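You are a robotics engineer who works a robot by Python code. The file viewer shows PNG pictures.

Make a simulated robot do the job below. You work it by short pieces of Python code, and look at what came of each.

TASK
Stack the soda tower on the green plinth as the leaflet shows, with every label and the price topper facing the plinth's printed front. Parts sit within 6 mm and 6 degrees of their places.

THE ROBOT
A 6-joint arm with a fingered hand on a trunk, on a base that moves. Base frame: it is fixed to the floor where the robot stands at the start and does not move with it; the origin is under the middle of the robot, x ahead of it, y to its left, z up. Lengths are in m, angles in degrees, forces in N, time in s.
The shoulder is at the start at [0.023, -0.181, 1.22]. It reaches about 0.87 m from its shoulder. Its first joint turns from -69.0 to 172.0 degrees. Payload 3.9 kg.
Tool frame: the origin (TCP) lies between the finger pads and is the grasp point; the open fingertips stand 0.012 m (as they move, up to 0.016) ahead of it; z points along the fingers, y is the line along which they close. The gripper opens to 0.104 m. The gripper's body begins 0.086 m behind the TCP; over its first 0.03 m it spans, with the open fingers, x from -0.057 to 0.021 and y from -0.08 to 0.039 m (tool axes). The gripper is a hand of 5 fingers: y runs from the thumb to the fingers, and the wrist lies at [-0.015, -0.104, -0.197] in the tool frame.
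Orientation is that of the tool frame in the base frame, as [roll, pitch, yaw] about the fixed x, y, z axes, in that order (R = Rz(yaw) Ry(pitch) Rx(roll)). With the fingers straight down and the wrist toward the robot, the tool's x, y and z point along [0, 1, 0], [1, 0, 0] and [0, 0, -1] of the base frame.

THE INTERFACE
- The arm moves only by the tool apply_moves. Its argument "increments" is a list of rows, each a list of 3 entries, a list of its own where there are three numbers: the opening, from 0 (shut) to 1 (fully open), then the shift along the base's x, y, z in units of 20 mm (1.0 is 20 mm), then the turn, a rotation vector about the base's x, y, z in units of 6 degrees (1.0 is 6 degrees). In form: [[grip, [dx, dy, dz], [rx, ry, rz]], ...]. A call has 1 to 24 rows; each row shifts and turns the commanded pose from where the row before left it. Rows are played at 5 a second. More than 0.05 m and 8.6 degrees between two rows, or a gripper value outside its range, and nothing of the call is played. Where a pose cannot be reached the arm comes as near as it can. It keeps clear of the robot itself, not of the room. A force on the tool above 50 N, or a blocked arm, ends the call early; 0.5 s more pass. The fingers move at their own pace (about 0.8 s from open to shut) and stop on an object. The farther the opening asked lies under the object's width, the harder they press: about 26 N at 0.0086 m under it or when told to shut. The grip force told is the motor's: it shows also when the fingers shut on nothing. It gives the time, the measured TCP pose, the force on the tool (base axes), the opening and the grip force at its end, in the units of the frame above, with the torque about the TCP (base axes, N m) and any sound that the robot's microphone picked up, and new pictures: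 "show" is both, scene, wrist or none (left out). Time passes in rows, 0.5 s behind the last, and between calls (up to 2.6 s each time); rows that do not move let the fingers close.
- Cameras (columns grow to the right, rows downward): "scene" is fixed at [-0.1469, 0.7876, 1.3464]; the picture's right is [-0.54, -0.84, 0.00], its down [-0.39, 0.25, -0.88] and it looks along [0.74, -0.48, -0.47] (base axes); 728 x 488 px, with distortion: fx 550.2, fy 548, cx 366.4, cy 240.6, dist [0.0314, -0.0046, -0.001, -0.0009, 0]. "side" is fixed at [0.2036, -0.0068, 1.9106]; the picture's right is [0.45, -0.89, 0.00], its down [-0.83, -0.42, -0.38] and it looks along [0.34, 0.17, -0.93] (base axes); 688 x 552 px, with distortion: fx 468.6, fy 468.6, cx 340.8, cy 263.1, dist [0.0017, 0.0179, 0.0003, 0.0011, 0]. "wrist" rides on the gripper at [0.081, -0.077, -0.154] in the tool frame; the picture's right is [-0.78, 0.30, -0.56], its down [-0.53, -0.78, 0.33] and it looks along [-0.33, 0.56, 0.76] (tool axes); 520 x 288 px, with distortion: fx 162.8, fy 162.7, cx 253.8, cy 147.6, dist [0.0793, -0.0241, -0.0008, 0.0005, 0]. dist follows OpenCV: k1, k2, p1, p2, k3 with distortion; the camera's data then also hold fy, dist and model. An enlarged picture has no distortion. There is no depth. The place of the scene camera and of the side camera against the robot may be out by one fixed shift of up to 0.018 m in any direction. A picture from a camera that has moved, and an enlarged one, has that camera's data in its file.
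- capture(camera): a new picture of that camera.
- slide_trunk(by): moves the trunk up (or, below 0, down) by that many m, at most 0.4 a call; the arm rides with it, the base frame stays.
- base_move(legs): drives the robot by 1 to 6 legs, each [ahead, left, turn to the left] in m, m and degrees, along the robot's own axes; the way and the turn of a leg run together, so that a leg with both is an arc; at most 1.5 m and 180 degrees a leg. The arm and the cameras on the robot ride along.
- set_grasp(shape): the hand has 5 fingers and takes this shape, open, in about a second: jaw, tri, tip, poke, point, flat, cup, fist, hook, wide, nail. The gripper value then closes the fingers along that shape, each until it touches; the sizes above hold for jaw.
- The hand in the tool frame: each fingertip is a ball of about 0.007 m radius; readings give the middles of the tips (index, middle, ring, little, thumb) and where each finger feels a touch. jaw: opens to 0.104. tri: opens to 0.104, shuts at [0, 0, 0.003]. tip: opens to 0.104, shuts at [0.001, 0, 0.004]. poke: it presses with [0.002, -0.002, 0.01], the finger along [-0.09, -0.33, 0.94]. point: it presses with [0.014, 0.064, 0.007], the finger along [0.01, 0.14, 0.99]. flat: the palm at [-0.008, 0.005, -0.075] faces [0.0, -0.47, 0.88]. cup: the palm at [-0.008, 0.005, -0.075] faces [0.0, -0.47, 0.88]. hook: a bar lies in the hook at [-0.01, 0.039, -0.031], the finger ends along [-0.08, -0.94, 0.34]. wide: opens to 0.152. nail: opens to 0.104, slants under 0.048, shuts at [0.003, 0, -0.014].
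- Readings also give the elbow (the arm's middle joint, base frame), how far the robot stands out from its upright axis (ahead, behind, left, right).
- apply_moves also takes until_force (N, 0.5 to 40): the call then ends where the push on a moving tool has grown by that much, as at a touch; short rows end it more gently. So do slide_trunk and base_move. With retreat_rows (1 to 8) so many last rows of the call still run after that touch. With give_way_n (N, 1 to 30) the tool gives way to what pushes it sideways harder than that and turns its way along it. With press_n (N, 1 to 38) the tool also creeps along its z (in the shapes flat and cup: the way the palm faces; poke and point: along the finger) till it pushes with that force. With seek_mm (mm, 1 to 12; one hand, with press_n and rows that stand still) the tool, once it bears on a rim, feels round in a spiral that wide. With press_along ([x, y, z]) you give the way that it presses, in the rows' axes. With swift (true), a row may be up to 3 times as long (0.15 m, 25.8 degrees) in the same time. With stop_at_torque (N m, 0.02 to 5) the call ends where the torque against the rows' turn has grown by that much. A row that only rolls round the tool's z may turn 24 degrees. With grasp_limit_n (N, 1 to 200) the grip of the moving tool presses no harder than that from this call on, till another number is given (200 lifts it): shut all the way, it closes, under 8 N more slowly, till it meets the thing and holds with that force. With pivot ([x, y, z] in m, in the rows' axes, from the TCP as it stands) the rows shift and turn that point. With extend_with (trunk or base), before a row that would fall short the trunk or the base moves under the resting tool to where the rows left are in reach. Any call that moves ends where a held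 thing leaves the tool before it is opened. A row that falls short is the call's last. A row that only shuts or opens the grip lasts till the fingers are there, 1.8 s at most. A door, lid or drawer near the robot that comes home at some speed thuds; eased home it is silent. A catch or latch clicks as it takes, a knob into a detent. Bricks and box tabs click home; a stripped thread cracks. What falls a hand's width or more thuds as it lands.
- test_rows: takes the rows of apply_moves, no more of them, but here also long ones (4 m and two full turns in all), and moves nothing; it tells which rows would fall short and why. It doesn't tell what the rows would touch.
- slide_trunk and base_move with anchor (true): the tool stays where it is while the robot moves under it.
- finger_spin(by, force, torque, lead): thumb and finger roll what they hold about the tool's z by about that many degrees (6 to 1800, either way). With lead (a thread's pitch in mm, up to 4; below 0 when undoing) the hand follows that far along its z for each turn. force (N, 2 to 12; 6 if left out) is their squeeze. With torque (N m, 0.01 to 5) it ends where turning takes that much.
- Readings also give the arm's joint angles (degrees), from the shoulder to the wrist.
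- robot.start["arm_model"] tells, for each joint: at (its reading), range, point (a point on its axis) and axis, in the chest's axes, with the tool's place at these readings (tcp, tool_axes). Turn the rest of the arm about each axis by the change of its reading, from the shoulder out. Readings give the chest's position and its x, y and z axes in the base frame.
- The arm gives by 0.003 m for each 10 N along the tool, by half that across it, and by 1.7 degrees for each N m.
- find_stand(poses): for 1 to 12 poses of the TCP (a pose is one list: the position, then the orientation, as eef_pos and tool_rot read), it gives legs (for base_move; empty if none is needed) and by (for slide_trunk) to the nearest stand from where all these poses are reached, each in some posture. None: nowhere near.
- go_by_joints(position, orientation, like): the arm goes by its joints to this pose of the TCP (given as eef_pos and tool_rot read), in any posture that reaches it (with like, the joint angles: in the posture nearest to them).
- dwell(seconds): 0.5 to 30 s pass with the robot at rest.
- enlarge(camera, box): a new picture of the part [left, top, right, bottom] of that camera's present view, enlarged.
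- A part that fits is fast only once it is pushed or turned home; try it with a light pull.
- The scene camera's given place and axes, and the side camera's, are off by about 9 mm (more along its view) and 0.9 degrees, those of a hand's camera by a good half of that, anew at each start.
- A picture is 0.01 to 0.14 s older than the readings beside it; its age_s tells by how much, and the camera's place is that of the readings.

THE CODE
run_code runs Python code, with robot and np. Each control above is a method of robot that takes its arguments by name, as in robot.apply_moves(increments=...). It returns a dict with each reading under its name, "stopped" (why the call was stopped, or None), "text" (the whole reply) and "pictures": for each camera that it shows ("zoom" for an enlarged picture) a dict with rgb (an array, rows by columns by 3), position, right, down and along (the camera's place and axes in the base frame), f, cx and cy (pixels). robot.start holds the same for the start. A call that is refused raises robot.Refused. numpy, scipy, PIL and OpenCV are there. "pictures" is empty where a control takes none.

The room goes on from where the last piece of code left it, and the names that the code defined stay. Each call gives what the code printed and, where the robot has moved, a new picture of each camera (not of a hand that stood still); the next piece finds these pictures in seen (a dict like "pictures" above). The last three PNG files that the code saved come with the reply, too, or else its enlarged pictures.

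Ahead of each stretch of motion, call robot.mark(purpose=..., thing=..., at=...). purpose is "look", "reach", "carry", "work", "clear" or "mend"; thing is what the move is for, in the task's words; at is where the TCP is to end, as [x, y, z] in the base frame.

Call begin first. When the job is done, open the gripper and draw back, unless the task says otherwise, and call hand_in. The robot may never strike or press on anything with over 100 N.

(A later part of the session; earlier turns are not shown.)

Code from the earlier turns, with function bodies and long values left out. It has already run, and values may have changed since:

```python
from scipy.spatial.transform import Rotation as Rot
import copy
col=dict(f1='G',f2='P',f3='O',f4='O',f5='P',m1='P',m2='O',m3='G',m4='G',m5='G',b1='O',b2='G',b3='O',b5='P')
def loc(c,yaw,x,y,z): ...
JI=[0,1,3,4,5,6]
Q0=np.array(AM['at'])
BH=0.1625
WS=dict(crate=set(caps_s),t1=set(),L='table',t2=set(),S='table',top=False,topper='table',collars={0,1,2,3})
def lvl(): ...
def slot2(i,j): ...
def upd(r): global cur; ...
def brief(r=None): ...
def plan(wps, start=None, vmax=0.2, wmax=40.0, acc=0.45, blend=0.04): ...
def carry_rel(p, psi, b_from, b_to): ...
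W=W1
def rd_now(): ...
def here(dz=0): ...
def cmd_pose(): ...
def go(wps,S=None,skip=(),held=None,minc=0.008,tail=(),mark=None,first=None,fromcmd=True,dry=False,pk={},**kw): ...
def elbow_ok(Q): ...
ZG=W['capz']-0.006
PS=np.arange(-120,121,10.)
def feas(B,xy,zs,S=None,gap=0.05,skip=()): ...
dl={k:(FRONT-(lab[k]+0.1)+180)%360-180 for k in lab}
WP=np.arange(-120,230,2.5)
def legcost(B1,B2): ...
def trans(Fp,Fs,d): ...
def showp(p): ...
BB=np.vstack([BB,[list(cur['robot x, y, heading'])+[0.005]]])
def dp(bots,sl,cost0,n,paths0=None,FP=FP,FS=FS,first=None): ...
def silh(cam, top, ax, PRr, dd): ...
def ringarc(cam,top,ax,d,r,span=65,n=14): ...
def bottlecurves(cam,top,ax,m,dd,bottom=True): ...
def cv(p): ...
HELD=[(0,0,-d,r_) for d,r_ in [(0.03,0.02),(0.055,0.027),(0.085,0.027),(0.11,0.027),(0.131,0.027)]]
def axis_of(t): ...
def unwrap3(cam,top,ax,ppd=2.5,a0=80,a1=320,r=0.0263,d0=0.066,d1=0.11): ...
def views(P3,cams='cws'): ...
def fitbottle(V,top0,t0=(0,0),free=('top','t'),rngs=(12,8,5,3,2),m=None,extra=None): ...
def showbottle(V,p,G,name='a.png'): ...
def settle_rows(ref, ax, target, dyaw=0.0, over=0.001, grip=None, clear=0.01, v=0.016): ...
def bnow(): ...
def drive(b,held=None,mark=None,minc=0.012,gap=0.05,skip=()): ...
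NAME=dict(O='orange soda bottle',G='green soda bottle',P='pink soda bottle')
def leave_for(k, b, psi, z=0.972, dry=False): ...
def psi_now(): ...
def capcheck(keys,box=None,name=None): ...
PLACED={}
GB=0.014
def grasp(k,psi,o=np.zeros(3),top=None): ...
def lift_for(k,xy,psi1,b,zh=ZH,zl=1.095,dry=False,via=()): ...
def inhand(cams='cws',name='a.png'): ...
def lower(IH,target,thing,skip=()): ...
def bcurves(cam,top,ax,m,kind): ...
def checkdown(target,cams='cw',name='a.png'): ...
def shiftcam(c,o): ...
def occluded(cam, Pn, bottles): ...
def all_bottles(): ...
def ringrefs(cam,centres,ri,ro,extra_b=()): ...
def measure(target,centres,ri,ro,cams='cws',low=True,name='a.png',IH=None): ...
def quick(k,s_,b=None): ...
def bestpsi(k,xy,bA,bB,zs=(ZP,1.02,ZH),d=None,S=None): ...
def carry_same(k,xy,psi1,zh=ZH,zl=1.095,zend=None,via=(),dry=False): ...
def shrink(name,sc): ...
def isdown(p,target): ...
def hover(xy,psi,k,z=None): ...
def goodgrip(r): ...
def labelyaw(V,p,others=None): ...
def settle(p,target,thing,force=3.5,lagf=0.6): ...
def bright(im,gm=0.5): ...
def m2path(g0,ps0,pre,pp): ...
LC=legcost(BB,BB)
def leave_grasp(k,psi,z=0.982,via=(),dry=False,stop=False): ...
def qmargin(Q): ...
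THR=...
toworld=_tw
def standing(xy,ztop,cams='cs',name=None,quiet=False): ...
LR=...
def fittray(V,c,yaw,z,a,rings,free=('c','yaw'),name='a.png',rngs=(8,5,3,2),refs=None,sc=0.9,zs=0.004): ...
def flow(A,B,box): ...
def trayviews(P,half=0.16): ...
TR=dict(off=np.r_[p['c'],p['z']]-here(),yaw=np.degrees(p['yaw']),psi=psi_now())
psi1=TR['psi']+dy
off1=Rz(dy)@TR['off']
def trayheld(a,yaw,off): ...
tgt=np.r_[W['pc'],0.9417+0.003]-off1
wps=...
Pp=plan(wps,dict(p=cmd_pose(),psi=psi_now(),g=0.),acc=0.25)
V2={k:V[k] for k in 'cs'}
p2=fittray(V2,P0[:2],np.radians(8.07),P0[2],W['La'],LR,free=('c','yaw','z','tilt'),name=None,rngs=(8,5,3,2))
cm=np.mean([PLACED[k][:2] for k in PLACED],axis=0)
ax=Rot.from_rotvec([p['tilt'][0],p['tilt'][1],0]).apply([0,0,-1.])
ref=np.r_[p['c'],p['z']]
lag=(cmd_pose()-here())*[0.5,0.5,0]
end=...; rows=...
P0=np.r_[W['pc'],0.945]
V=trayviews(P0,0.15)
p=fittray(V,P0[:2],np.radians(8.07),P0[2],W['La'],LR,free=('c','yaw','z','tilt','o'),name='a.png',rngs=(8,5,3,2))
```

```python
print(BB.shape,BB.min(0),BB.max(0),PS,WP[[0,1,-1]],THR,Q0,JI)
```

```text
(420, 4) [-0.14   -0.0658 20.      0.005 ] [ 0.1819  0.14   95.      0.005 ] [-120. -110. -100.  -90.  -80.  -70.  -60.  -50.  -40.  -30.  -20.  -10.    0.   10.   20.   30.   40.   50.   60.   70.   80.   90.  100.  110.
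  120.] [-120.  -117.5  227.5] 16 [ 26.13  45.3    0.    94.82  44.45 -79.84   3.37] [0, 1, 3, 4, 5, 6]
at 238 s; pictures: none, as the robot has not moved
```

```python
import time
TRAY1=dict(c=p['c'].copy(),yaw=p['yaw'])
WS['L']='tower'; z1,z2,z3=lvl(); print(z1,z2,z3,BH)
ZP2=z2-0.0061; ZH2=ZP2+0.024
t0=time.time()
FP2={};FS2={}
for k in ['b5','f5','m1','f2','f1']:
    FP2[k]=feas(BB,W['k'+k],(ZG,0.97,1.03),WS,skip=(k,))
S2=[(1,-1),(-1,-1),(1,1),(-1,1)]
for s_ in S2: FS2[s_]=feas(BB,slot2(*s_),(ZP2,ZH2),WS)
print(time.time()-t0)
for k in FP2: print(k,(FP2[k].max(1)>THR).sum(),FP2[k].max().round(1))
for s_ in FS2: print(s_,(FS2[s_].max(1)>THR).sum(),FS2[s_].max().round(1))
i0=np.argmin(np.linalg.norm((BB[:,:3]-bnow()[:3])*[1,1,0.004],axis=1)); print(BB[i0],bnow())
print(np.unique(BB[:,2]),np.unique(LC.round(1))[:20])
for k in ['b5','f5','m1','f2']:
  for s_ in S2:
    m=np.minimum(toworld(FP2[k],BB),toworld(FS2[s_],BB,dl[k])); i=m.max(1).argmax(); print(k,s_,'same-stand best',m.max().round(1),BB[i,:3],WP[m[i].argmax()])
```

```text
0.9420288138248855 1.1075288138248855 1.2730288138248855 0.1625
24.29361891746521
b5 103 39.7
f5 186 37.3
m1 15 39.9
f2 69 39.8
f1 31 40.0
(1, -1) 115 34.7
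(-1, -1) 70 28.4
(1, 1) 120 34.5
(-1, 1) 72 29.2
[-0.06   0.    35.     0.005] [-0.0582 -0.0015 35.1   ]
[20.  27.5 35.  42.5 50.  57.5 65.  72.5 80.  87.5 95. ] [0.  2.5 2.7 2.8 2.9 3.  3.1 3.2 3.3 3.4 3.5 3.6 3.7 3.8 3.9 4.  4.1 4.2 4.3 4.4]
b5 (1, -1) same-stand best 6.1 [ 0.1   0.12 42.5 ] 72.5
b5 (-1, -1) same-stand best -11.9 [ 0.1   0.06 50.  ] 20.0
b5 (1, 1) same-stand best 8.9 [ 0.02  0.12 57.5 ] 52.5
b5 (-1, 1) same-stand best -0.4 [ 0.06  0.12 50.  ] 22.5
f5 (1, -1) same-stand best 25.0 [ 0.02  0.06 50.  ] 97.5
f5 (-1, -1) same-stand best 15.0 [-0.06  0.1  50.  ] 65.0
f5 (1, 1) same-stand best 25.8 [ 0.02  0.   65.  ] 102.5
f5 (-1, 1) same-stand best 18.6 [-0.1  0.1 57.5] 70.0
m1 (1, -1) same-stand best -50.0 [-0.14 -0.06 20.  ] -120.0
m1 (-1, -1) same-stand best -50.0 [-0.14 -0.06 20.  ] -120.0
m1 (1, 1) same-stand best -50.0 [-0.14 -0.06 20.  ] -120.0
m1 (-1, 1) same-stand best -50.0 [-0.14 -0.06 20.  ] -120.0
f2 (1, -1) same-stand best 5.0 [ 0.14  0.1  57.5 ] 80.0
f2 (-1, -1) same-stand best 5.7 [ 0.1   0.14 50.  ] 82.5
f2 (1, 1) same-stand best 9.9 [ 0.1   0.14 57.5 ] 62.5
f2 (-1, 1) same-stand best 11.6 [ 0.1   0.12 57.5 ] 72.5
at 238 s; pictures: none, as the robot has not moved
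```

```python
c0=np.full(len(BB),1e4); c0[i0]=0
import itertools
def dp2(order_slots,bots,c0,thr):
    global THR
    old=THR; THR=thr
    T={(k,s_):trans(FP2[k],FS2[s_],dl[k]) for k in bots for s_ in order_slots}; THR=old
    level={frozenset():(c0,[[] for _ in BB])}
    for s_ in order_slots:
        nx={}
        for ub,(c,paths) in level.items():
            M=c[:,None]+LC; ia=M.argmin(0); ca=M.min(0)
            for k in bots:
                if k in ub or (k!='b5' and 'b5' in bots and 'b5' not in ub and False): continue
                M2=ca[:,None]+T[k,s_]; ib=M2.argmin(0); cb=M2.min(0); key=ub|{k}
                if key not in nx: nx[key]=(np.full(len(BB),1e9),[None]*len(BB))
                cc,pp=nx[key]
                for j in np.where(cb<np.minimum(cc,900))[0]: cc[j]=cb[j]; pp[j]=paths[ia[ib[j]]]+[(k,s_,ib[j],j)]
        level=nx
    (c,paths),=level.values(); return c,paths
def showp2(p_):
    for k,s_,ia,ib in p_:
        m=np.minimum(toworld(FP2[k][[ia]],BB[[ia]])[0],toworld(FS2[s_][[ib]],BB[[ib]],dl[k])[0])
        print('  ',k,s_,BB[ia,:3].round(3),BB[ib,:3].round(3),'same' if ia==ib else '',m.max().round(1),WP[m.argmax()])
for thr in (16,13):
  for order in ([(1,-1),(-1,-1),(1,1),(-1,1)],[(1,-1),(1,1),(-1,-1),(-1,1)]):
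    c,paths=dp2(order,['b5','f5','m1','f2'],c0,thr); j=c.argmin(); print(thr,order,c[j].round(1))
    if paths[j]: showp2(paths[j])
```

```text
16 [(1, -1), (-1, -1), (1, 1), (-1, 1)] 18.9
   f2 (1, -1) [ 0.06  0.12 65.  ] [ 0.14  0.08 50.  ]  17.7 45.0
   b5 (-1, -1) [ 0.14  0.08 50.  ] [-0.02  0.1  42.5 ]  18.3 90.0
   m1 (1, 1) [ 0.14  0.14 87.5 ] [-0.02  0.06 57.5 ]  19.1 107.5
   f5 (-1, 1) [-0.02  0.06 57.5 ] [-0.02  0.06 57.5 ] same 17.7 100.0
16 [(1, -1), (1, 1), (-1, -1), (-1, 1)] 20.7
   m1 (1, -1) [ 0.1   0.14 87.5 ] [-0.02  0.1  50.  ]  20.1 90.0
   f5 (1, 1) [-0.02  0.1  50.  ] [-0.02  0.1  50.  ] same 19.4 100.0
   f2 (-1, -1) [ 0.06  0.12 65.  ] [ 0.06  0.06 50.  ]  17.7 42.5
   b5 (-1, 1) [ 0.06  0.12 65.  ] [-0.02  0.06 57.5 ]  17.4 92.5
13 [(1, -1), (-1, -1), (1, 1), (-1, 1)] 17.6
   m1 (1, -1) [ 0.1   0.14 87.5 ] [-0.02  0.06 50.  ]  15.7 97.5
   f5 (-1, -1) [-0.02  0.06 50.  ] [-0.02  0.06 50.  ] same 14.5 87.5
   f2 (1, 1) [ 0.06  0.12 65.  ] [ 0.02  0.12 57.5 ]  16.1 40.0
   b5 (-1, 1) [ 0.02  0.12 57.5 ] [-0.06  0.1  35.  ]  13.2 47.5
13 [(1, -1), (1, 1), (-1, -1), (-1, 1)] 17.8
   m1 (1, -1) [ 0.14  0.14 80.  ] [ 0.02  0.12 50.  ]  14.0 82.5
   f5 (1, 1) [ 0.02  0.12 50.  ] [ 0.02  0.12 50.  ] same 20.7 95.0
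   f2 (-1, -1) [ 0.1   0.06 72.5 ] [ 0.14  0.04 57.5 ]  14.0 70.0
   b5 (-1, 1) [ 0.14  0.04 57.5 ] [ 0.02  0.   65.  ]  13.3 90.0
at 238 s; pictures: none, as the robot has not moved
```

```python
def withS(**kw):
    S=copy.deepcopy(WS); S.update(kw); return S
FPs={}
def FPget(k,t2):
    key=(k,frozenset(t2))
    if key not in FPs: FPs[key]=feas(BB,W['k'+k],(ZG,0.97,1.03),withS(t2=set(t2)),skip=(k,))
    return FPs[key]
def dp3(order_slots,bots,c0,thr,t20=()):
    global THR
    level={frozenset():(c0,[[] for _ in BB])}
    for n_,s_ in enumerate(order_slots):
        nx={}; t2=list(t20)+order_slots[:n_]
        old=THR; THR=thr; T={k:trans(FPget(k,t2),FS2[s_],dl[k]) for k in bots}; THR=old
        for ub,(c,paths) in level.items():
            M=c[:,None]+LC; ia=M.argmin(0); ca=M.min(0)
            for k in bots:
                if k in ub: continue
                M2=ca[:,None]+T[k]; ib=M2.argmin(0); cb=M2.min(0); key=ub|{k}
                if key not in nx: nx[key]=(np.full(len(BB),1e9),[None]*len(BB))
                cc,pp=nx[key]
                for j in np.where(cb<np.minimum(cc,900))[0]: cc[j]=cb[j]; pp[j]=paths[ia[ib[j]]]+[(k,s_,ib[j],j,tuple(t2))]
        level=nx
    (c,paths),=level.values(); return c,paths
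def showp3(p_):
    for k,s_,ia,ib,t2 in p_:
        m=np.minimum(toworld(FPget(k,t2)[[ia]],BB[[ia]])[0],toworld(FS2[s_][[ib]],BB[[ib]],dl[k])[0])
        print('  ',k,s_,BB[ia,:3].round(3),BB[ib,:3].round(3),'same' if ia==ib else '',m.max().round(1),WP[m.argmax()])
for order in ([(1,-1),(-1,-1),(1,1),(-1,1)],[(1,-1),(1,1),(-1,-1),(-1,1)]):
  for thr in (20,16,13):
    c,paths=dp3(order,['b5','f5','m1','f2'],c0,thr); j=c.argmin(); print(thr,order,c[j].round(1))
    if paths[j]: showp3(paths[j])
```

```text
20 [(1, -1), (-1, -1), (1, 1), (-1, 1)] 22.7
   m1 (1, -1) [ 0.14  0.12 87.5 ] [-0.02  0.1  50.  ]  22.0 92.5
   f5 (-1, -1) [-0.02  0.1  50.  ] [-0.06  0.1  42.5 ]  21.3 95.0
   f2 (1, 1) [ 0.06  0.12 72.5 ] [ 0.1   0.12 50.  ]  20.9 22.5
   b5 (-1, 1) [ 0.1   0.12 50.  ] [-0.14 -0.06 50.  ]  20.6 12.5
16 [(1, -1), (-1, -1), (1, 1), (-1, 1)] 21.1
   b5 (1, -1) [ 0.02  0.12 65.  ] [-0.02  0.1  50.  ]  21.9 62.5
   m1 (-1, -1) [ 0.14  0.14 87.5 ] [-0.06  0.1  42.5 ]  17.4 110.0
   f5 (1, 1) [-0.06  0.1  42.5 ] [-0.06  0.1  42.5 ] same 16.7 47.5
   f2 (-1, 1) [ 0.06  0.12 65.  ] [ 0.06  0.06 57.5 ]  17.7 42.5
13 [(1, -1), (-1, -1), (1, 1), (-1, 1)] 17.7
   m1 (1, -1) [ 0.1   0.14 87.5 ] [-0.02  0.06 50.  ]  15.7 97.5
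   f5 (-1, -1) [-0.02  0.06 50.  ] [-0.02  0.06 50.  ] same 14.5 87.5
   f2 (1, 1) [ 0.06  0.12 65.  ] [ 0.02  0.12 57.5 ]  16.1 40.0
   b5 (-1, 1) [ 0.02  0.12 57.5 ] [-0.1  0.1 35. ]  14.5 37.5
20 [(1, -1), (1, 1), (-1, -1), (-1, 1)] 24.1
   b5 (1, -1) [ 0.02  0.12 65.  ] [-0.02  0.1  50.  ]  21.9 62.5
   f5 (1, 1) [-0.02  0.1  50.  ] [-0.02  0.1  57.5 ]  23.3 75.0
   m1 (-1, -1) [ 0.14  0.12 95.  ] [-0.06  0.06 50.  ]  20.9 107.5
   f2 (-1, 1) [ 0.06  0.12 72.5 ] [ 0.02  0.06 57.5 ]  22.7 30.0
16 [(1, -1), (1, 1), (-1, -1), (-1, 1)] 20.8
   b5 (1, -1) [ 0.02  0.12 65.  ] [-0.02  0.1  50.  ]  21.9 62.5
   f5 (1, 1) [-0.02  0.1  50.  ] [-0.02  0.1  50.  ] same 19.4 100.0
   f2 (-1, -1) [ 0.06  0.12 65.  ] [ 0.06  0.06 50.  ]  17.7 42.5
   m1 (-1, 1) [ 0.1   0.14 87.5 ] [-0.1  0.1 57.5]  18.5 92.5
13 [(1, -1), (1, 1), (-1, -1), (-1, 1)] 18.4
   m1 (1, -1) [ 0.14  0.14 80.  ] [ 0.02  0.12 50.  ]  14.0 82.5
   f5 (1, 1) [ 0.02  0.12 50.  ] [ 0.02  0.12 50.  ] same 20.7 95.0
   f2 (-1, -1) [ 0.06  0.12 65.  ] [ 0.1   0.12 42.5 ]  15.7 45.0
   b5 (-1, 1) [ 0.1   0.12 42.5 ] [-0.1  0.1 35. ]  15.6 32.5
at 238 s; pictures: none, as the robot has not moved
```

```python
def locxy(xy,B):
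    a=np.radians(B[:,2]); d=np.array(xy)-B[:,:2]; return np.c_[np.cos(a)*d[:,0]+np.sin(a)*d[:,1],-np.sin(a)*d[:,0]+np.cos(a)*d[:,1]]
def hopcost(xyA,BA,xyB,BB_,same=None):
    # hand at xyA from stands BA -> hand at xyB from stands BB_: base time + hand's detour; matrix
    lb=locxy(xyB,BB_); a=np.radians(BA[:,2])[:,None]
    pre=np.stack([BA[:,0:1]+np.cos(a)*lb[None,:,0]-np.sin(a)*lb[None,:,1],BA[:,1:2]+np.sin(a)*lb[None,:,0]+np.cos(a)*lb[None,:,1]],-1)
    d1=np.linalg.norm(pre-xyA,axis=-1); d2=np.linalg.norm(pre-xyB,axis=-1); det=d1+d2-np.linalg.norm(np.array(xyB)-xyA)
    return det
def chain(steps,b0,xy0,psi0,thr=16,wdet=12.):
    # steps: list of (xy_pick,Fpick,xy_place,Fplace,d)
    B0=np.array([list(b0)[:3]+[0.005]]); i_=np.argmin(np.linalg.norm((BB[:,:3]-B0[0,:3])*[1,1,0.004],axis=1))
    cst=np.full((len(BB),len(WP)),1e4); cst[i_,np.argmin(abs(WP-psi0))]=0; xy=np.array(xy0); back=[]
    for xa,Fa,xb,Fb,d in steps:
        MA=toworld(Fa,BB); MB=toworld(Fb,BB,d)
        H=LC+wdet*hopcost(xy,BB,np.array(xa),BB)
        dpsi=np.abs(WP[:,None]-WP[None])/60.
        t1=(cst[:,:,None]+dpsi[None]); j1=t1.argmin(1); c1=t1.min(1)          # stand, new psi
        rows_=np.where(c1.min(1)<900)[0]
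        t2=c1[rows_][:,None,:]+H[rows_][:,:,None]; i1=rows_[t2.argmin(0)]; c2=t2.min(0)+np.where(MA>thr,np.maximum(0,24-MA)*0.08,1e4)
        H2=LC+wdet*hopcost(np.array(xa),BB,np.array(xb),BB); rows_=np.where(c2.min(1)<900)[0]
        if not len(rows_): return None
        t3=c2[rows_][:,None,:]+H2[rows_][:,:,None]; i2=rows_[t3.argmin(0)]; c3=t3.min(0)+np.where(MB>thr,np.maximum(0,24-MB)*0.08,1e4)
        sh=int(round(d/2.5)); cst=np.full_like(c3,1e4)
        if sh>=0: cst[:,sh:]=c3[:,:len(WP)-sh]
        else: cst[:,:sh]=c3[:,-sh:]
        back.append((j1,i1,i2,sh,MA,MB)); xy=np.array(xb)
    ib,jb=np.unravel_index(cst.argmin(),cst.shape); tot=cst.min(); out=[]
    if tot>900: return None
    for j1,i1,i2,sh,MA,MB in back[::-1]:
        ja=jb-sh; ia=i2[ib,ja]; out.append((BB[ia,:3].round(3).tolist(),BB[ib,:3].round(3).tolist(),float(WP[ja]),round(float(MA[ia,ja]),1),round(float(MB[ib,ja]),1))); ip=i1[ia,ja]; jb=j1[ip,ja]; ib=ip
    return round(float(tot),1),out[::-1]
res=[]
for order in ([(1,-1),(-1,-1),(1,1),(-1,1)],[(1,-1),(1,1),(-1,-1),(-1,1)]):
    for perm in itertools.permutations(['b5','f5','m1','f2']):
        st=[(W['k'+k],FPget(k,order[:n_]),slot2(*order[n_]),FS2[order[n_]],dl[k]) for n_,k in enumerate(perm)]
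        o=chain(st,bnow(),here()[:2],psi_now())
        if o: res.append((o[0],perm,order,o[1]))
res.sort(key=lambda t:t[0])
for t in res[:6]:
    print(t[:3])
    for x in t[3]: print('    ',x)
```

```text
(28.5, ('f5', 'b5', 'm1', 'f2'), [(1, -1), (-1, -1), (1, 1), (-1, 1)])
     ([0.02, 0.06, 50.0], [0.02, 0.06, 50.0], 95.0, 25.7, 24.7)
     ([0.06, 0.12, 57.5], [-0.1, 0.1, 50.0], 60.0, 25.6, 21.9)
     ([0.14, 0.14, 87.5], [-0.02, 0.1, 57.5], 100.0, 28.5, 23.4)
     ([0.06, 0.12, 72.5], [0.02, 0.06, 57.5], 32.5, 24.6, 22.1)
(28.6, ('f5', 'b5', 'm1', 'f2'), [(1, -1), (1, 1), (-1, -1), (-1, 1)])
     ([0.02, 0.06, 50.0], [0.02, 0.06, 50.0], 95.0, 25.7, 24.7)
     ([0.06, 0.12, 57.5], [-0.02, 0.1, 57.5], 70.0, 21.4, 23.1)
     ([0.14, 0.14, 87.5], [-0.1, 0.1, 50.0], 92.5, 30.9, 22.5)
     ([0.06, 0.12, 72.5], [0.02, 0.06, 57.5], 30.0, 23.9, 22.7)
(28.7, ('f5', 'b5', 'f2', 'm1'), [(1, -1), (-1, -1), (1, 1), (-1, 1)])
     ([0.02, 0.06, 50.0], [0.02, 0.06, 50.0], 95.0, 25.7, 24.7)
     ([0.06, 0.12, 57.5], [-0.1, 0.1, 50.0], 60.0, 25.6, 21.9)
     ([0.06, 0.12, 80.0], [-0.02, 0.1, 57.5], 20.0, 26.5, 21.2)
     ([0.14, 0.14, 87.5], [-0.1, 0.06, 57.5], 107.5, 22.8, 21.3)
(28.7, ('b5', 'f5', 'm1', 'f2'), [(1, -1), (1, 1), (-1, -1), (-1, 1)])
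     ([0.1, 0.14, 42.5], [-0.02, 0.1, 50.0], 62.5, 24.2, 21.9)
     ([-0.02, 0.1, 50.0], [-0.02, 0.1, 50.0], 90.0, 23.5, 17.6)
     ([0.14, 0.14, 80.0], [-0.1, 0.1, 50.0], 90.0, 20.5, 21.4)
     ([0.06, 0.12, 72.5], [0.02, 0.06, 57.5], 30.0, 23.9, 22.7)
(28.8, ('f5', 'm1', 'f2', 'b5'), [(1, -1), (-1, -1), (1, 1), (-1, 1)])
     ([0.02, 0.06, 50.0], [0.02, 0.06, 50.0], 95.0, 25.7, 24.7)
     ([0.14, 0.14, 80.0], [-0.14, 0.1, 35.0], 65.0, 25.2, 16.5)
     ([0.1, 0.14, 72.5], [0.06, 0.12, 50.0], 2.5, 17.3, 24.7)
     ([0.06, 0.12, 50.0], [-0.14, 0.06, 42.5], 30.0, 17.5, 18.3)
(29.0, ('f5', 'b5', 'f2', 'm1'), [(1, -1), (1, 1), (-1, -1), (-1, 1)])
     ([0.02, 0.06, 50.0], [0.02, 0.06, 50.0], 95.0, 25.7, 24.7)
     ([0.06, 0.12, 57.5], [-0.02, 0.1, 57.5], 65.0, 23.1, 20.1)
     ([0.06, 0.12, 72.5], [-0.02, 0.06, 50.0], 22.5, 22.1, 22.4)
     ([0.14, 0.14, 87.5], [-0.1, 0.06, 57.5], 107.5, 22.8, 21.3)
at 238 s; pictures: none, as the robot has not moved
```

```python
k='f5'; bA=(0.02,0.06,50.); psi0=95.
WS['L']='tower'
h=here(); tgt=np.r_[W['k'+k],0.992]; pre,pp=carry_rel(tgt,psi0,bnow(),bA); print(pre,pp)
wp=[dict(p=[h[0],h[1],h[2]+0.035],psi=psi_now(),g=0.052,b=0.012),dict(p=pre,psi=pp,g=0.046)]
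r=go(wp,first=0.052,skip=('L',),mark=('clear','large tray'),minc=0.005)
if r and not r['stopped']:
    r=drive(bA,mark=('reach',NAME['P'],tgt))
```

```text
[0.5703 0.1928 0.992 ] 80.1
  rows 9 IK True qmargin 21 dq/row 7 qend [45, 6, 66, 31, -85, -44] {'arm': (0.039, (0, 0), 0, 40), 'tips': (0.015, (0, 0), 0, 2)}
t 241.2 tcp [0.5703, 0.1933, 0.9926] rot [180.0, 0.2, 170.1] psi 80.1 F [-0.4, 0.5, -0.1] gap 0.0481 gf 0.1 q [44.3, 5.8, 0.0, 67.6, 30.6, -85.3, -43.4] base [-0.0582, -0.0015, 35.1] ch [-0.0804, -0.0202, 1.3467]  
    ["joints allow a turn about the tool's z of: [140.0, -30.0]"]
   target [ 0.5703  0.1928  0.992  80.1   ] err [0.     0.0005 0.0006]
  base leg [ 0.099 -0.008 14.9  ] tcp end [0.574 0.41  0.996] {'arm': (0.05, 'L', 0, 37), 'tips': (0.031, 'L', 0, 1), 'base': 0.093}
t 243.3 tcp [0.5759, 0.4095, 0.9928] rot [180.0, 0.0, -175.1] psi 94.9 F [0.5, 0.5, -0.3] gap 0.0481 gf 0.1 q [44.2, 5.8, 0.0, 67.8, 30.7, -85.4, -43.1] base [0.017, 0.0596, 49.8] ch [0.0026, 0.0362, 1.345]
at 243 s; pictures: scene, wrist, side
```

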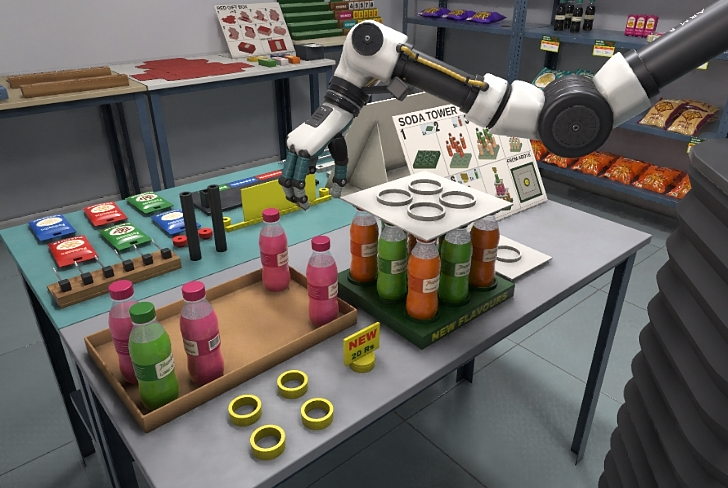

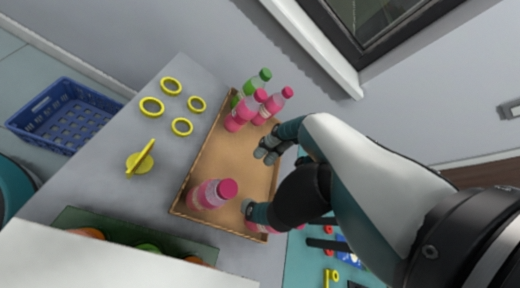

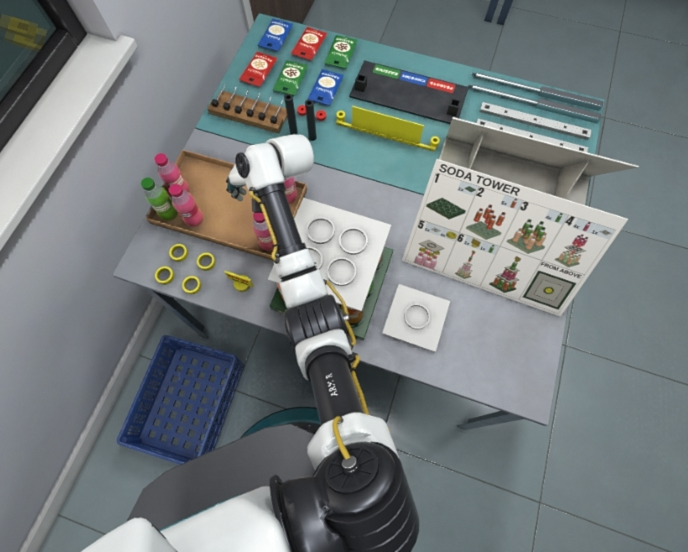

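```python
P0=np.r_[W['pc'],0.945]
V=trayviews(P0,0.15); V.pop('w')
p=fittray(V,P0[:2],np.radians(8.07),P0[2],W['La'],LR,free=('c','yaw','z','tilt'),name='a.png',rngs=(6,4,3,2))
print(p['c'],np.degrees(p['yaw']),p['z'],np.degrees(p['tilt']))
TRAY1=dict(c=p['c'].copy(),yaw=p['yaw'],z=p['z'])
for k_ in ['f5','b5']: standing(W['k'+k_],W['capz'],'cs',quiet=False)
def grasp(k,psi,**kw):
    tgt=np.r_[W['k'+k],W['capz']-0.0045]; h=here(); wp=[]
    if h[2]-tgt[2]>0.04: wp.append(dict(p=tgt+[0,0,0.03],psi=psi,b=0.015))
    wp.append(dict(p=tgt,psi=psi,v=0.08))
    return go(wp,skip=[k],fromcmd=False,tail=[GB],mark=('reach',NAME[col[k]]),**kw)
r=grasp('f5',95.,grasp_limit_n=200); print(goodgrip(r))
```

```text
[0.5597 0.2066] 7.598486927571394 0.9454189231623706 [ 0.0316 -0.1021]
standing [0.5773 0.4093 0.9156] off mm [-0.1 -0.   0.3] label {'cL': -10.8, 'sR': 10.9}
standing [0.7238 0.4333 0.9154] off mm [0.4 0.1 0.1] label {}
  rows 5 IK True qmargin 29 dq/row 4 qend [44, 6, 53, 32, -73, -51] {'arm': (0.033, 'L', 10, 30), 'tips': (0.049, 'L', 6, 2)}
t 246.2 tcp [0.5762, 0.4089, 0.9084] rot [180.0, -0.1, -175.1] psi 94.9 F [-0.5, 0.1, -1.0] gap 0.0229 gf 25.7 q [43.0, 5.5, 0.0, 54.7, 31.9, -73.0, -50.4] base [0.0169, 0.0595, 49.8] ch [0.0028, 0.0363, 1.345]  
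    ['touch: [[0.007, 0.015, 0.0037], [-0.0066, 0.0144, 0.003], -, -, [0.0012, -0.0136, 0.0019]]', "joints allow a turn about the tool's z of: [120.0, -20.0]"]
   target [ 0.5774  0.4094  0.9108 95.    ] err [-0.0012 -0.0005 -0.0024]
True
at 246 s; pictures: scene, wrist, side, a.png
```

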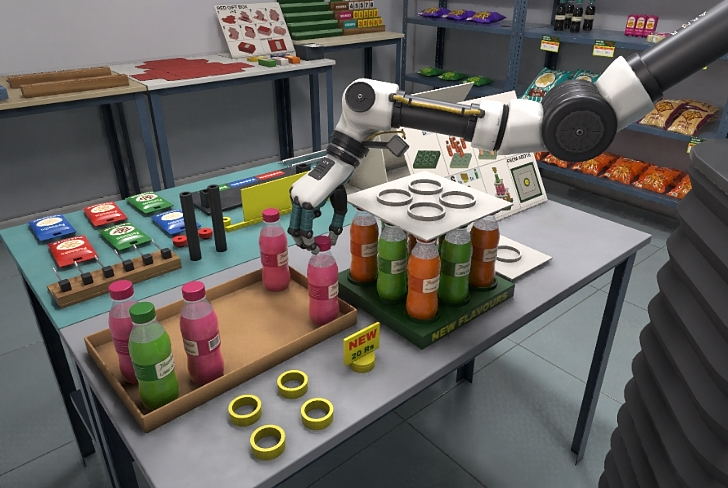

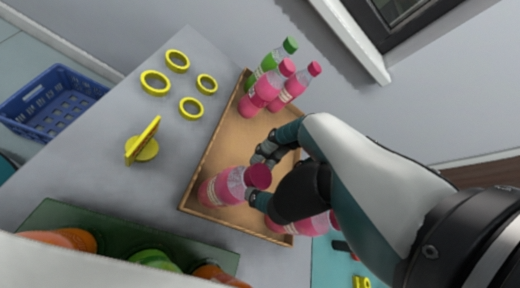

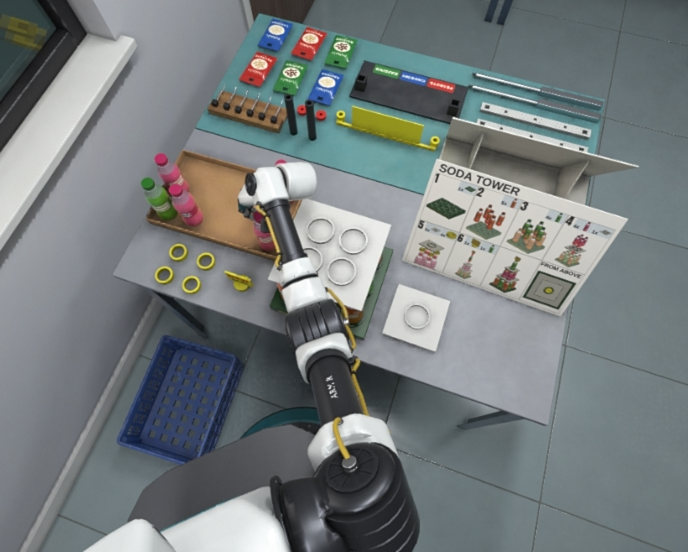

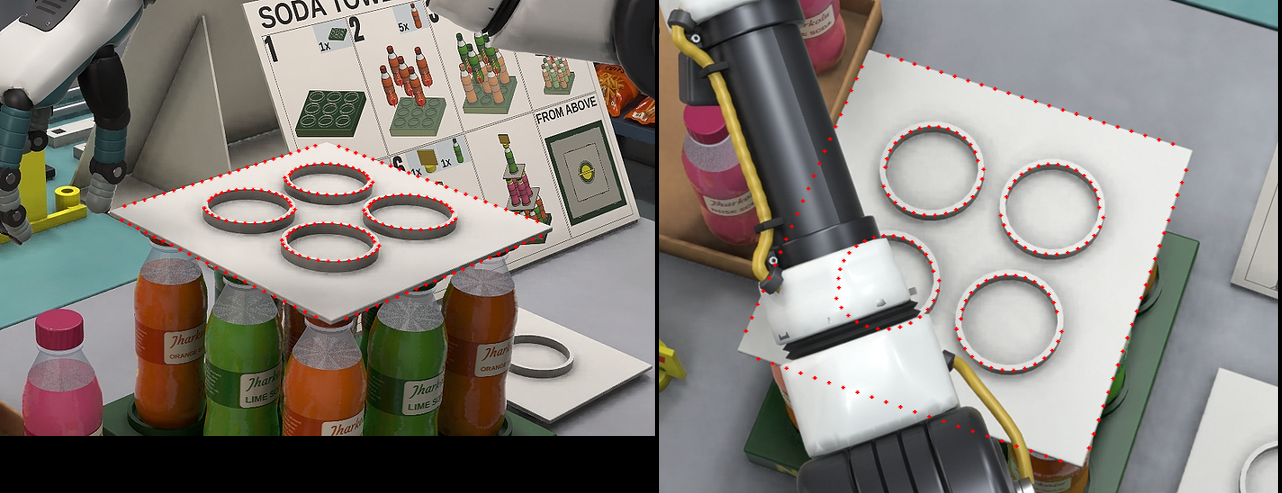

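```python
def slot2(i,j): return loc(TRAY1['c'],TRAY1['yaw'],i*W['Ls'],j*W['Ls'],0)[:2]
ZT1=0.9452
def lvl(): 
    z1=W['pz']+BH; return z1,ZT1+BH,ZT1+0.0032+2*BH
rings2=[np.r_[slot2(*s_),ZT1+W['trh']] for s_ in S2]
k='f5'; s_=(1,-1); xy=slot2(*s_); psi1=psi_now()+dl[k]; dzb=BH-(W['capz']-here()[2]); zhov=ZT1+0.017+dzb; print(dzb,zhov,psi1)
WS['crate']=WS['crate']-{k}; h=here(); ps=psi_now()
wp=[dict(p=[h[0],h[1],zhov+0.012],psi=ps-15,b=0.03),dict(p=np.r_[xy+[0,0.02],zhov+0.010],psi=psi1,b=0.02),dict(p=np.r_[xy,zhov],psi=psi1)]
r=go(wp,held=HELD,mark=('carry',NAME['P']),pk=dict(acc=0.35))
if r:
    target=np.r_[xy,ZT1]; p=measure(target,rings2,W['tri'],W['tro'])
```

```text
0.15562783540606898 1.1178278354060691 57.864551661148326
  rows 15 IK True qmargin 12 dq/row 11 qend [14, 54, 120, 53, -84, 17] {'arm': (0.035, 'L', 0, 30), 'tips': (0.057, 'L', 4, 2), 'held': (0.007, 'L', 30, 4)}
t 250.4 tcp [0.6031, 0.1729, 1.1169] rot [-179.7, -0.2, 147.9] psi 57.9 F [-0.3, 0.4, -2.5] gap 0.0224 gf 24.1 q [15.3, 52.6, 0.0, 120.0, 52.1, -86.4, 17.0] base [0.0169, 0.0595, 49.8] ch [0.0028, 0.0343, 1.3445]  
    ['touch: [[0.0066, 0.0139, 0.0027], [-0.0067, 0.0142, 0.0038], -, -, [0.0008, -0.0137, 0.0027]]', "joints allow a turn about the tool's z of: [60.0, -70.0]"]
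   target [ 0.6036  0.1731  1.1178 57.8646] err [-0.0005 -0.0002 -0.0009]
   o [-1.5  0.4  0.3] [0.07 0.07 0.  ] cmd-meas [0.3 0.4 1.2] tilt [-0.01 -0.46] bottom-target [ 1.3 -2.9 17. ] label {'cL': -2.3, 'sR': -9.6, 'wL': 0.9, 'wR': -1.3}
at 250 s; pictures: scene, wrist, side, a.png
```

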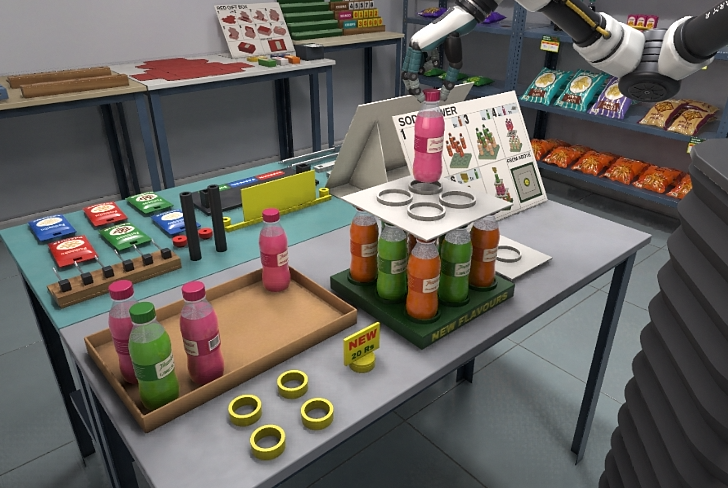

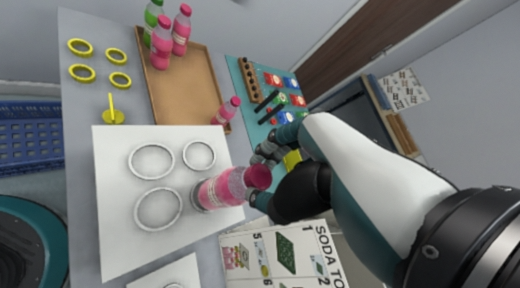

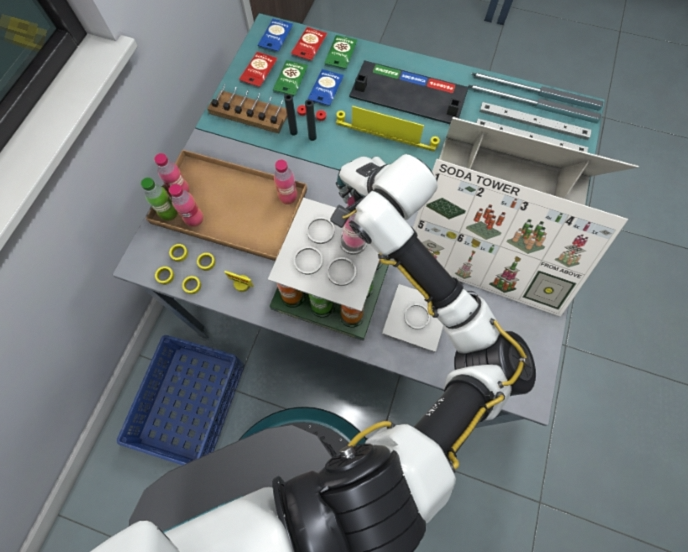

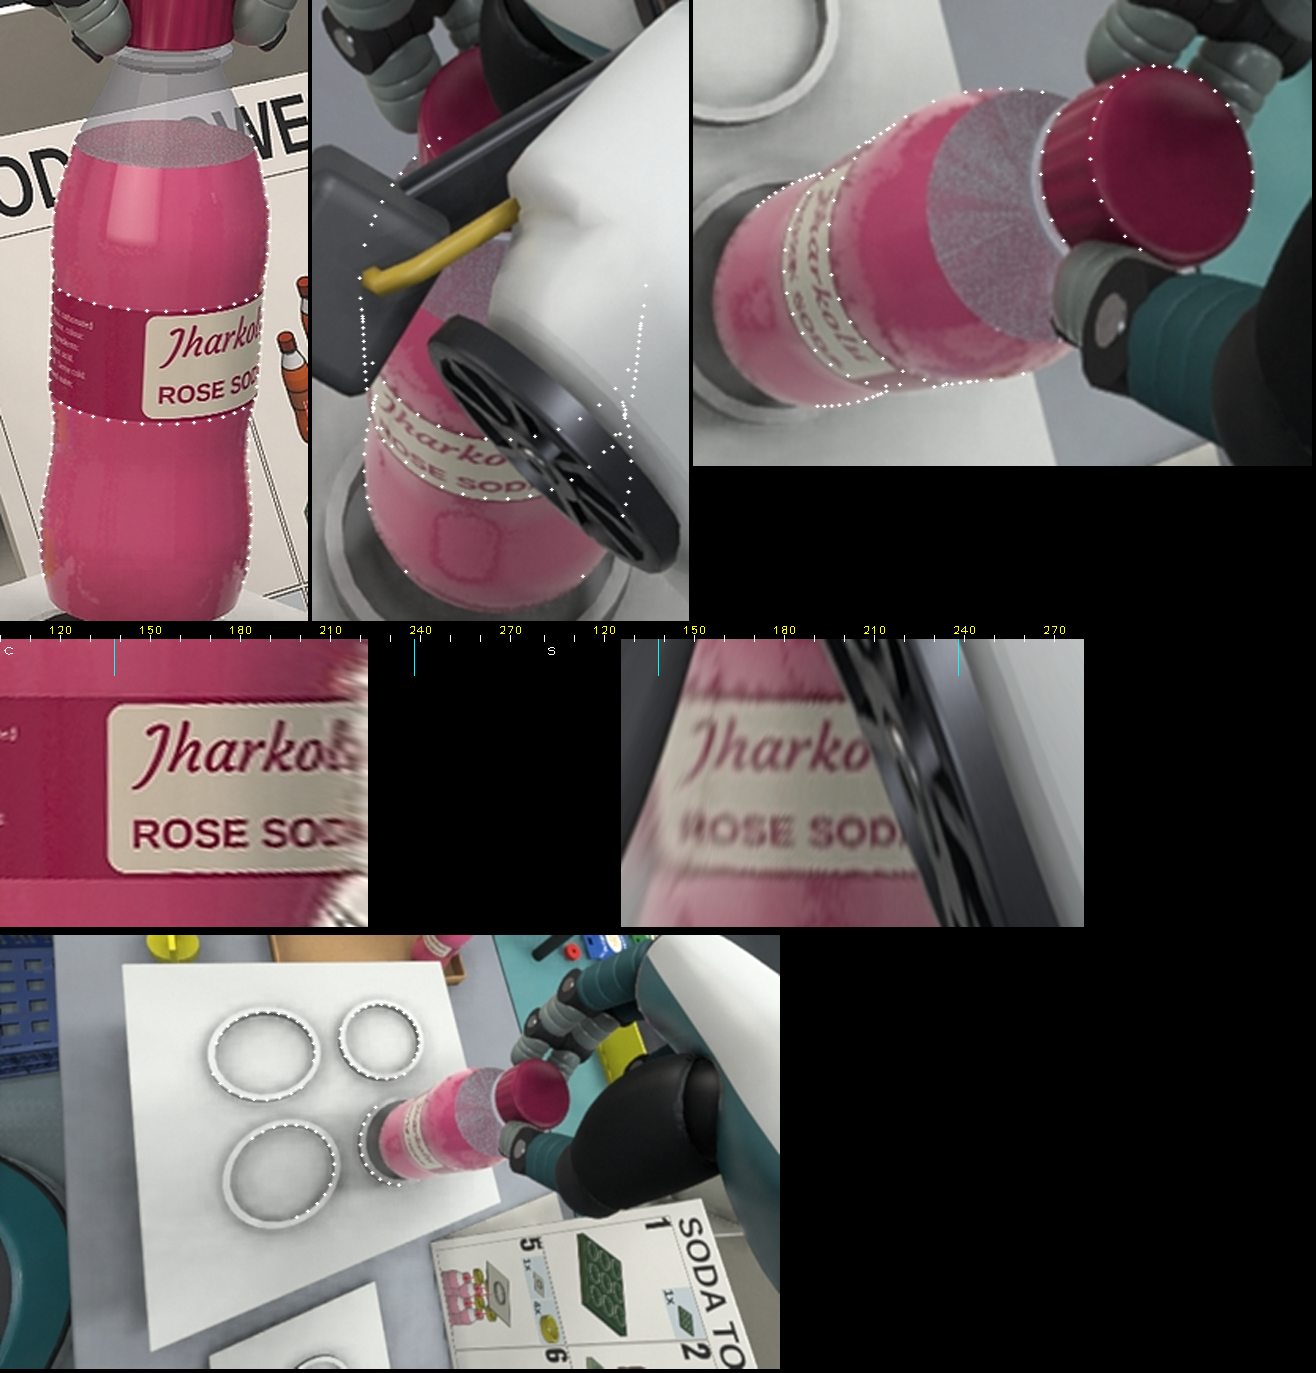

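```python
p=measure(target,rings2,W['tri'],W['tro'],cams='cw')
r=settle(p,target,NAME['P'],lagf=0.5)
p=measure(target,rings2,W['tri'],W['tro'],cams='cw'); print(isdown(p,target))
```

```text
o [-1.4  0.4  0.4] [ 0.04  0.11 -0.03] cmd-meas [0.3 0.4 1.2] tilt [ 0.01 -0.51] bottom-target [ 1.5 -3.  17.1] label {'cL': -2.3, 'wL': 0.9, 'wR': -2.1}
   settled: tcp [0.6023, 0.1742, 1.0988] aim [0.6014 0.1743 1.0983] F [-0.2, 0.8, -1.4] stop
   o [ 0.5 -0.6 -0.1] [-0.03 -0.01  0.13] cmd-meas [-0.5  0.3  2.3] tilt [-0.1  -0.03] bottom-target [ 0.1  0.5 -0.3] label {'cL': -1.3, 'wL': 1.7, 'wR': -0.8}
True
at 252 s; pictures: scene, wrist, side, a.png
```

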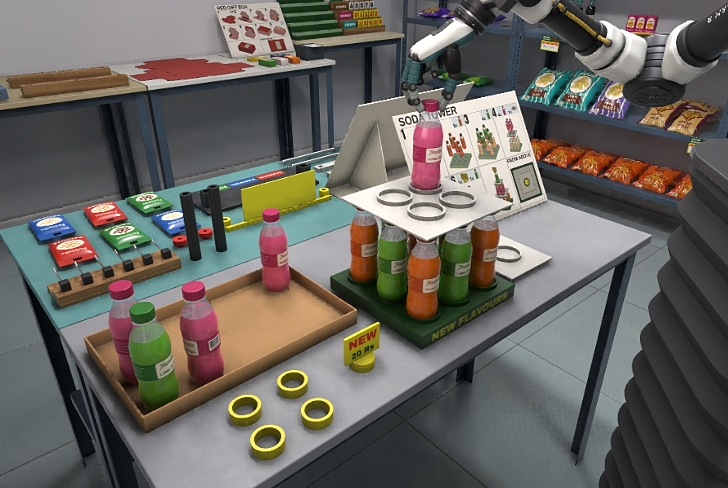

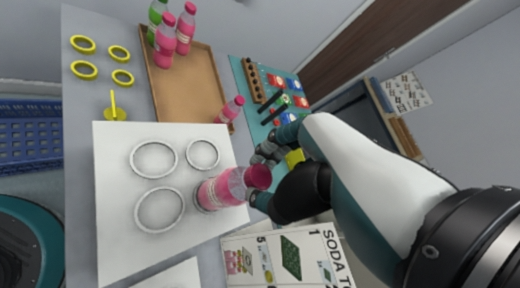

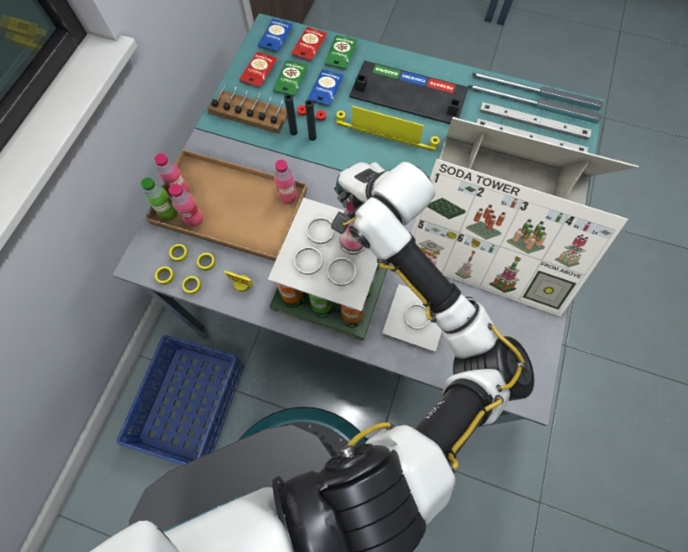

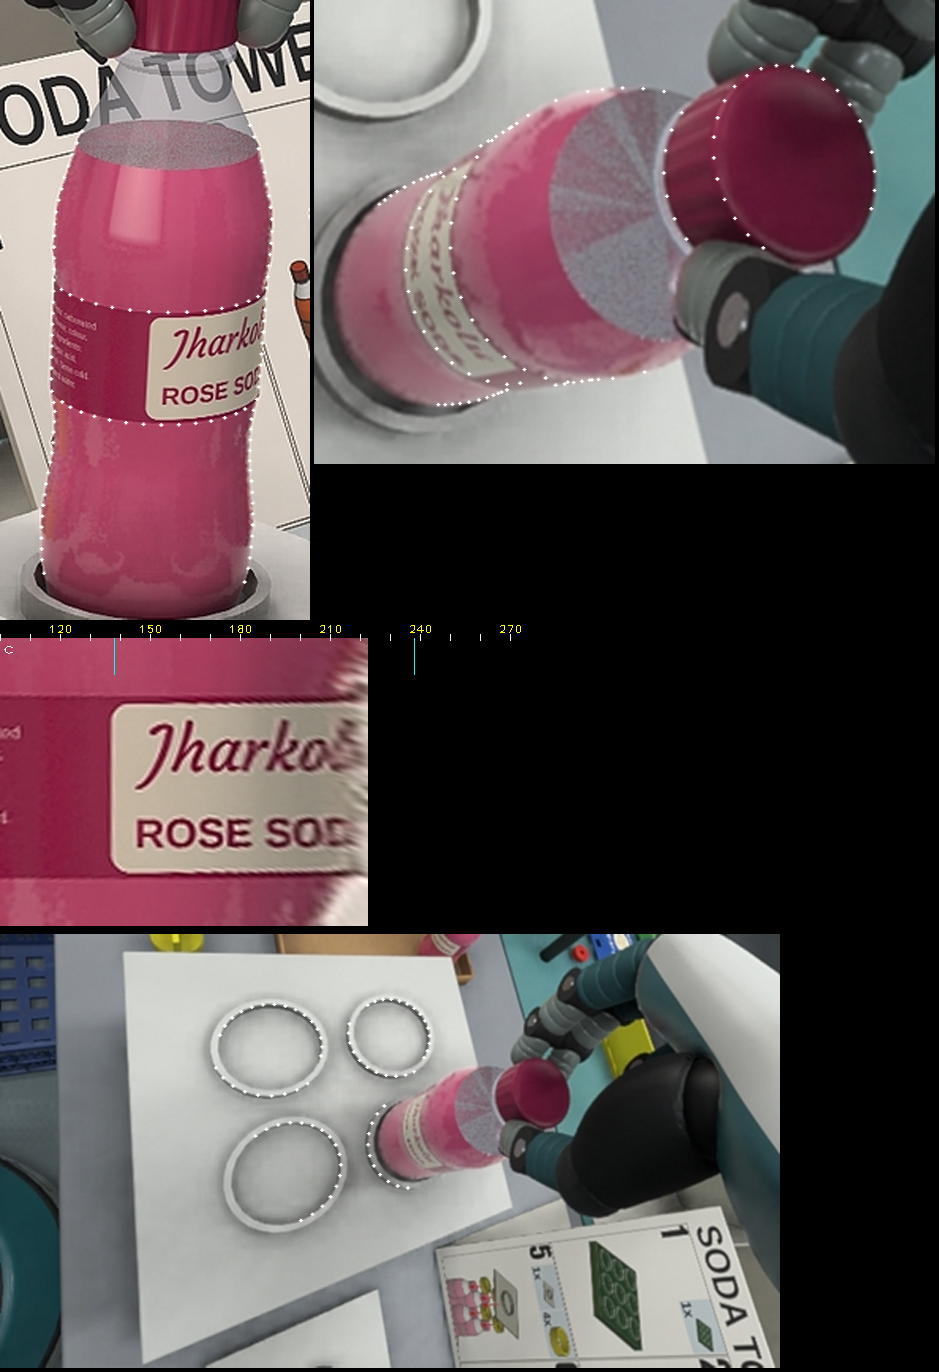

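```python
WS['t2']=WS['t2']|{(1,-1)}
def leave2(k,b,psi,z,dry=False,via=(),rise=0.032):
    h=here(); ps=psi_now(); tgt=np.r_[W['k'+k],z]
    pre,pp=carry_rel(tgt,psi,bnow(),b); print('pre',pre,pp)
    wp=[dict(p=[h[0],h[1],h[2]+rise],psi=ps,b=0.010)]+list(via)+[dict(p=pre,psi=pp)]
    return go(wp,first=0.046,mark=('reach',NAME[col[k]]),dry=dry,minc=0.005)
bA=(0.06,0.12,57.5)
for z in (1.13,1.09,1.06):
    leave2('b5',bA,60.,z,dry=True,via=[dict(p=[0.64,0.215,1.132],psi=55,b=0.02)])
```

```text
pre [0.7164 0.281  1.13  ] 52.3
  rows 9 IK True qmargin 18 dq/row 11 qend [50, 23, 76, 24, -90, -7] {'arm': (0.015, ('t2', 1, -1), 0, 40), 'tips': (0.006, ('t2', 1, -1), 3, 2)}
NOT RUN
pre [0.7164 0.281  1.09  ] 52.3
  rows 9 IK True qmargin 18 dq/row 11 qend [46, 23, 75, 24, -85, -8] {'arm': (0.015, ('t2', 1, -1), 0, 40), 'tips': (0.006, ('t2', 1, -1), 3, 2)}
NOT RUN
pre [0.7164 0.281  1.06  ] 52.3
  rows 9 IK True qmargin 19 dq/row 11 qend [44, 22, 74, 24, -82, -8] {'arm': (0.015, ('t2', 1, -1), 0, 40), 'tips': (0.006, ('t2', 1, -1), 3, 2)}
NOT RUN
at 252 s; pictures: scene, wrist, side
```

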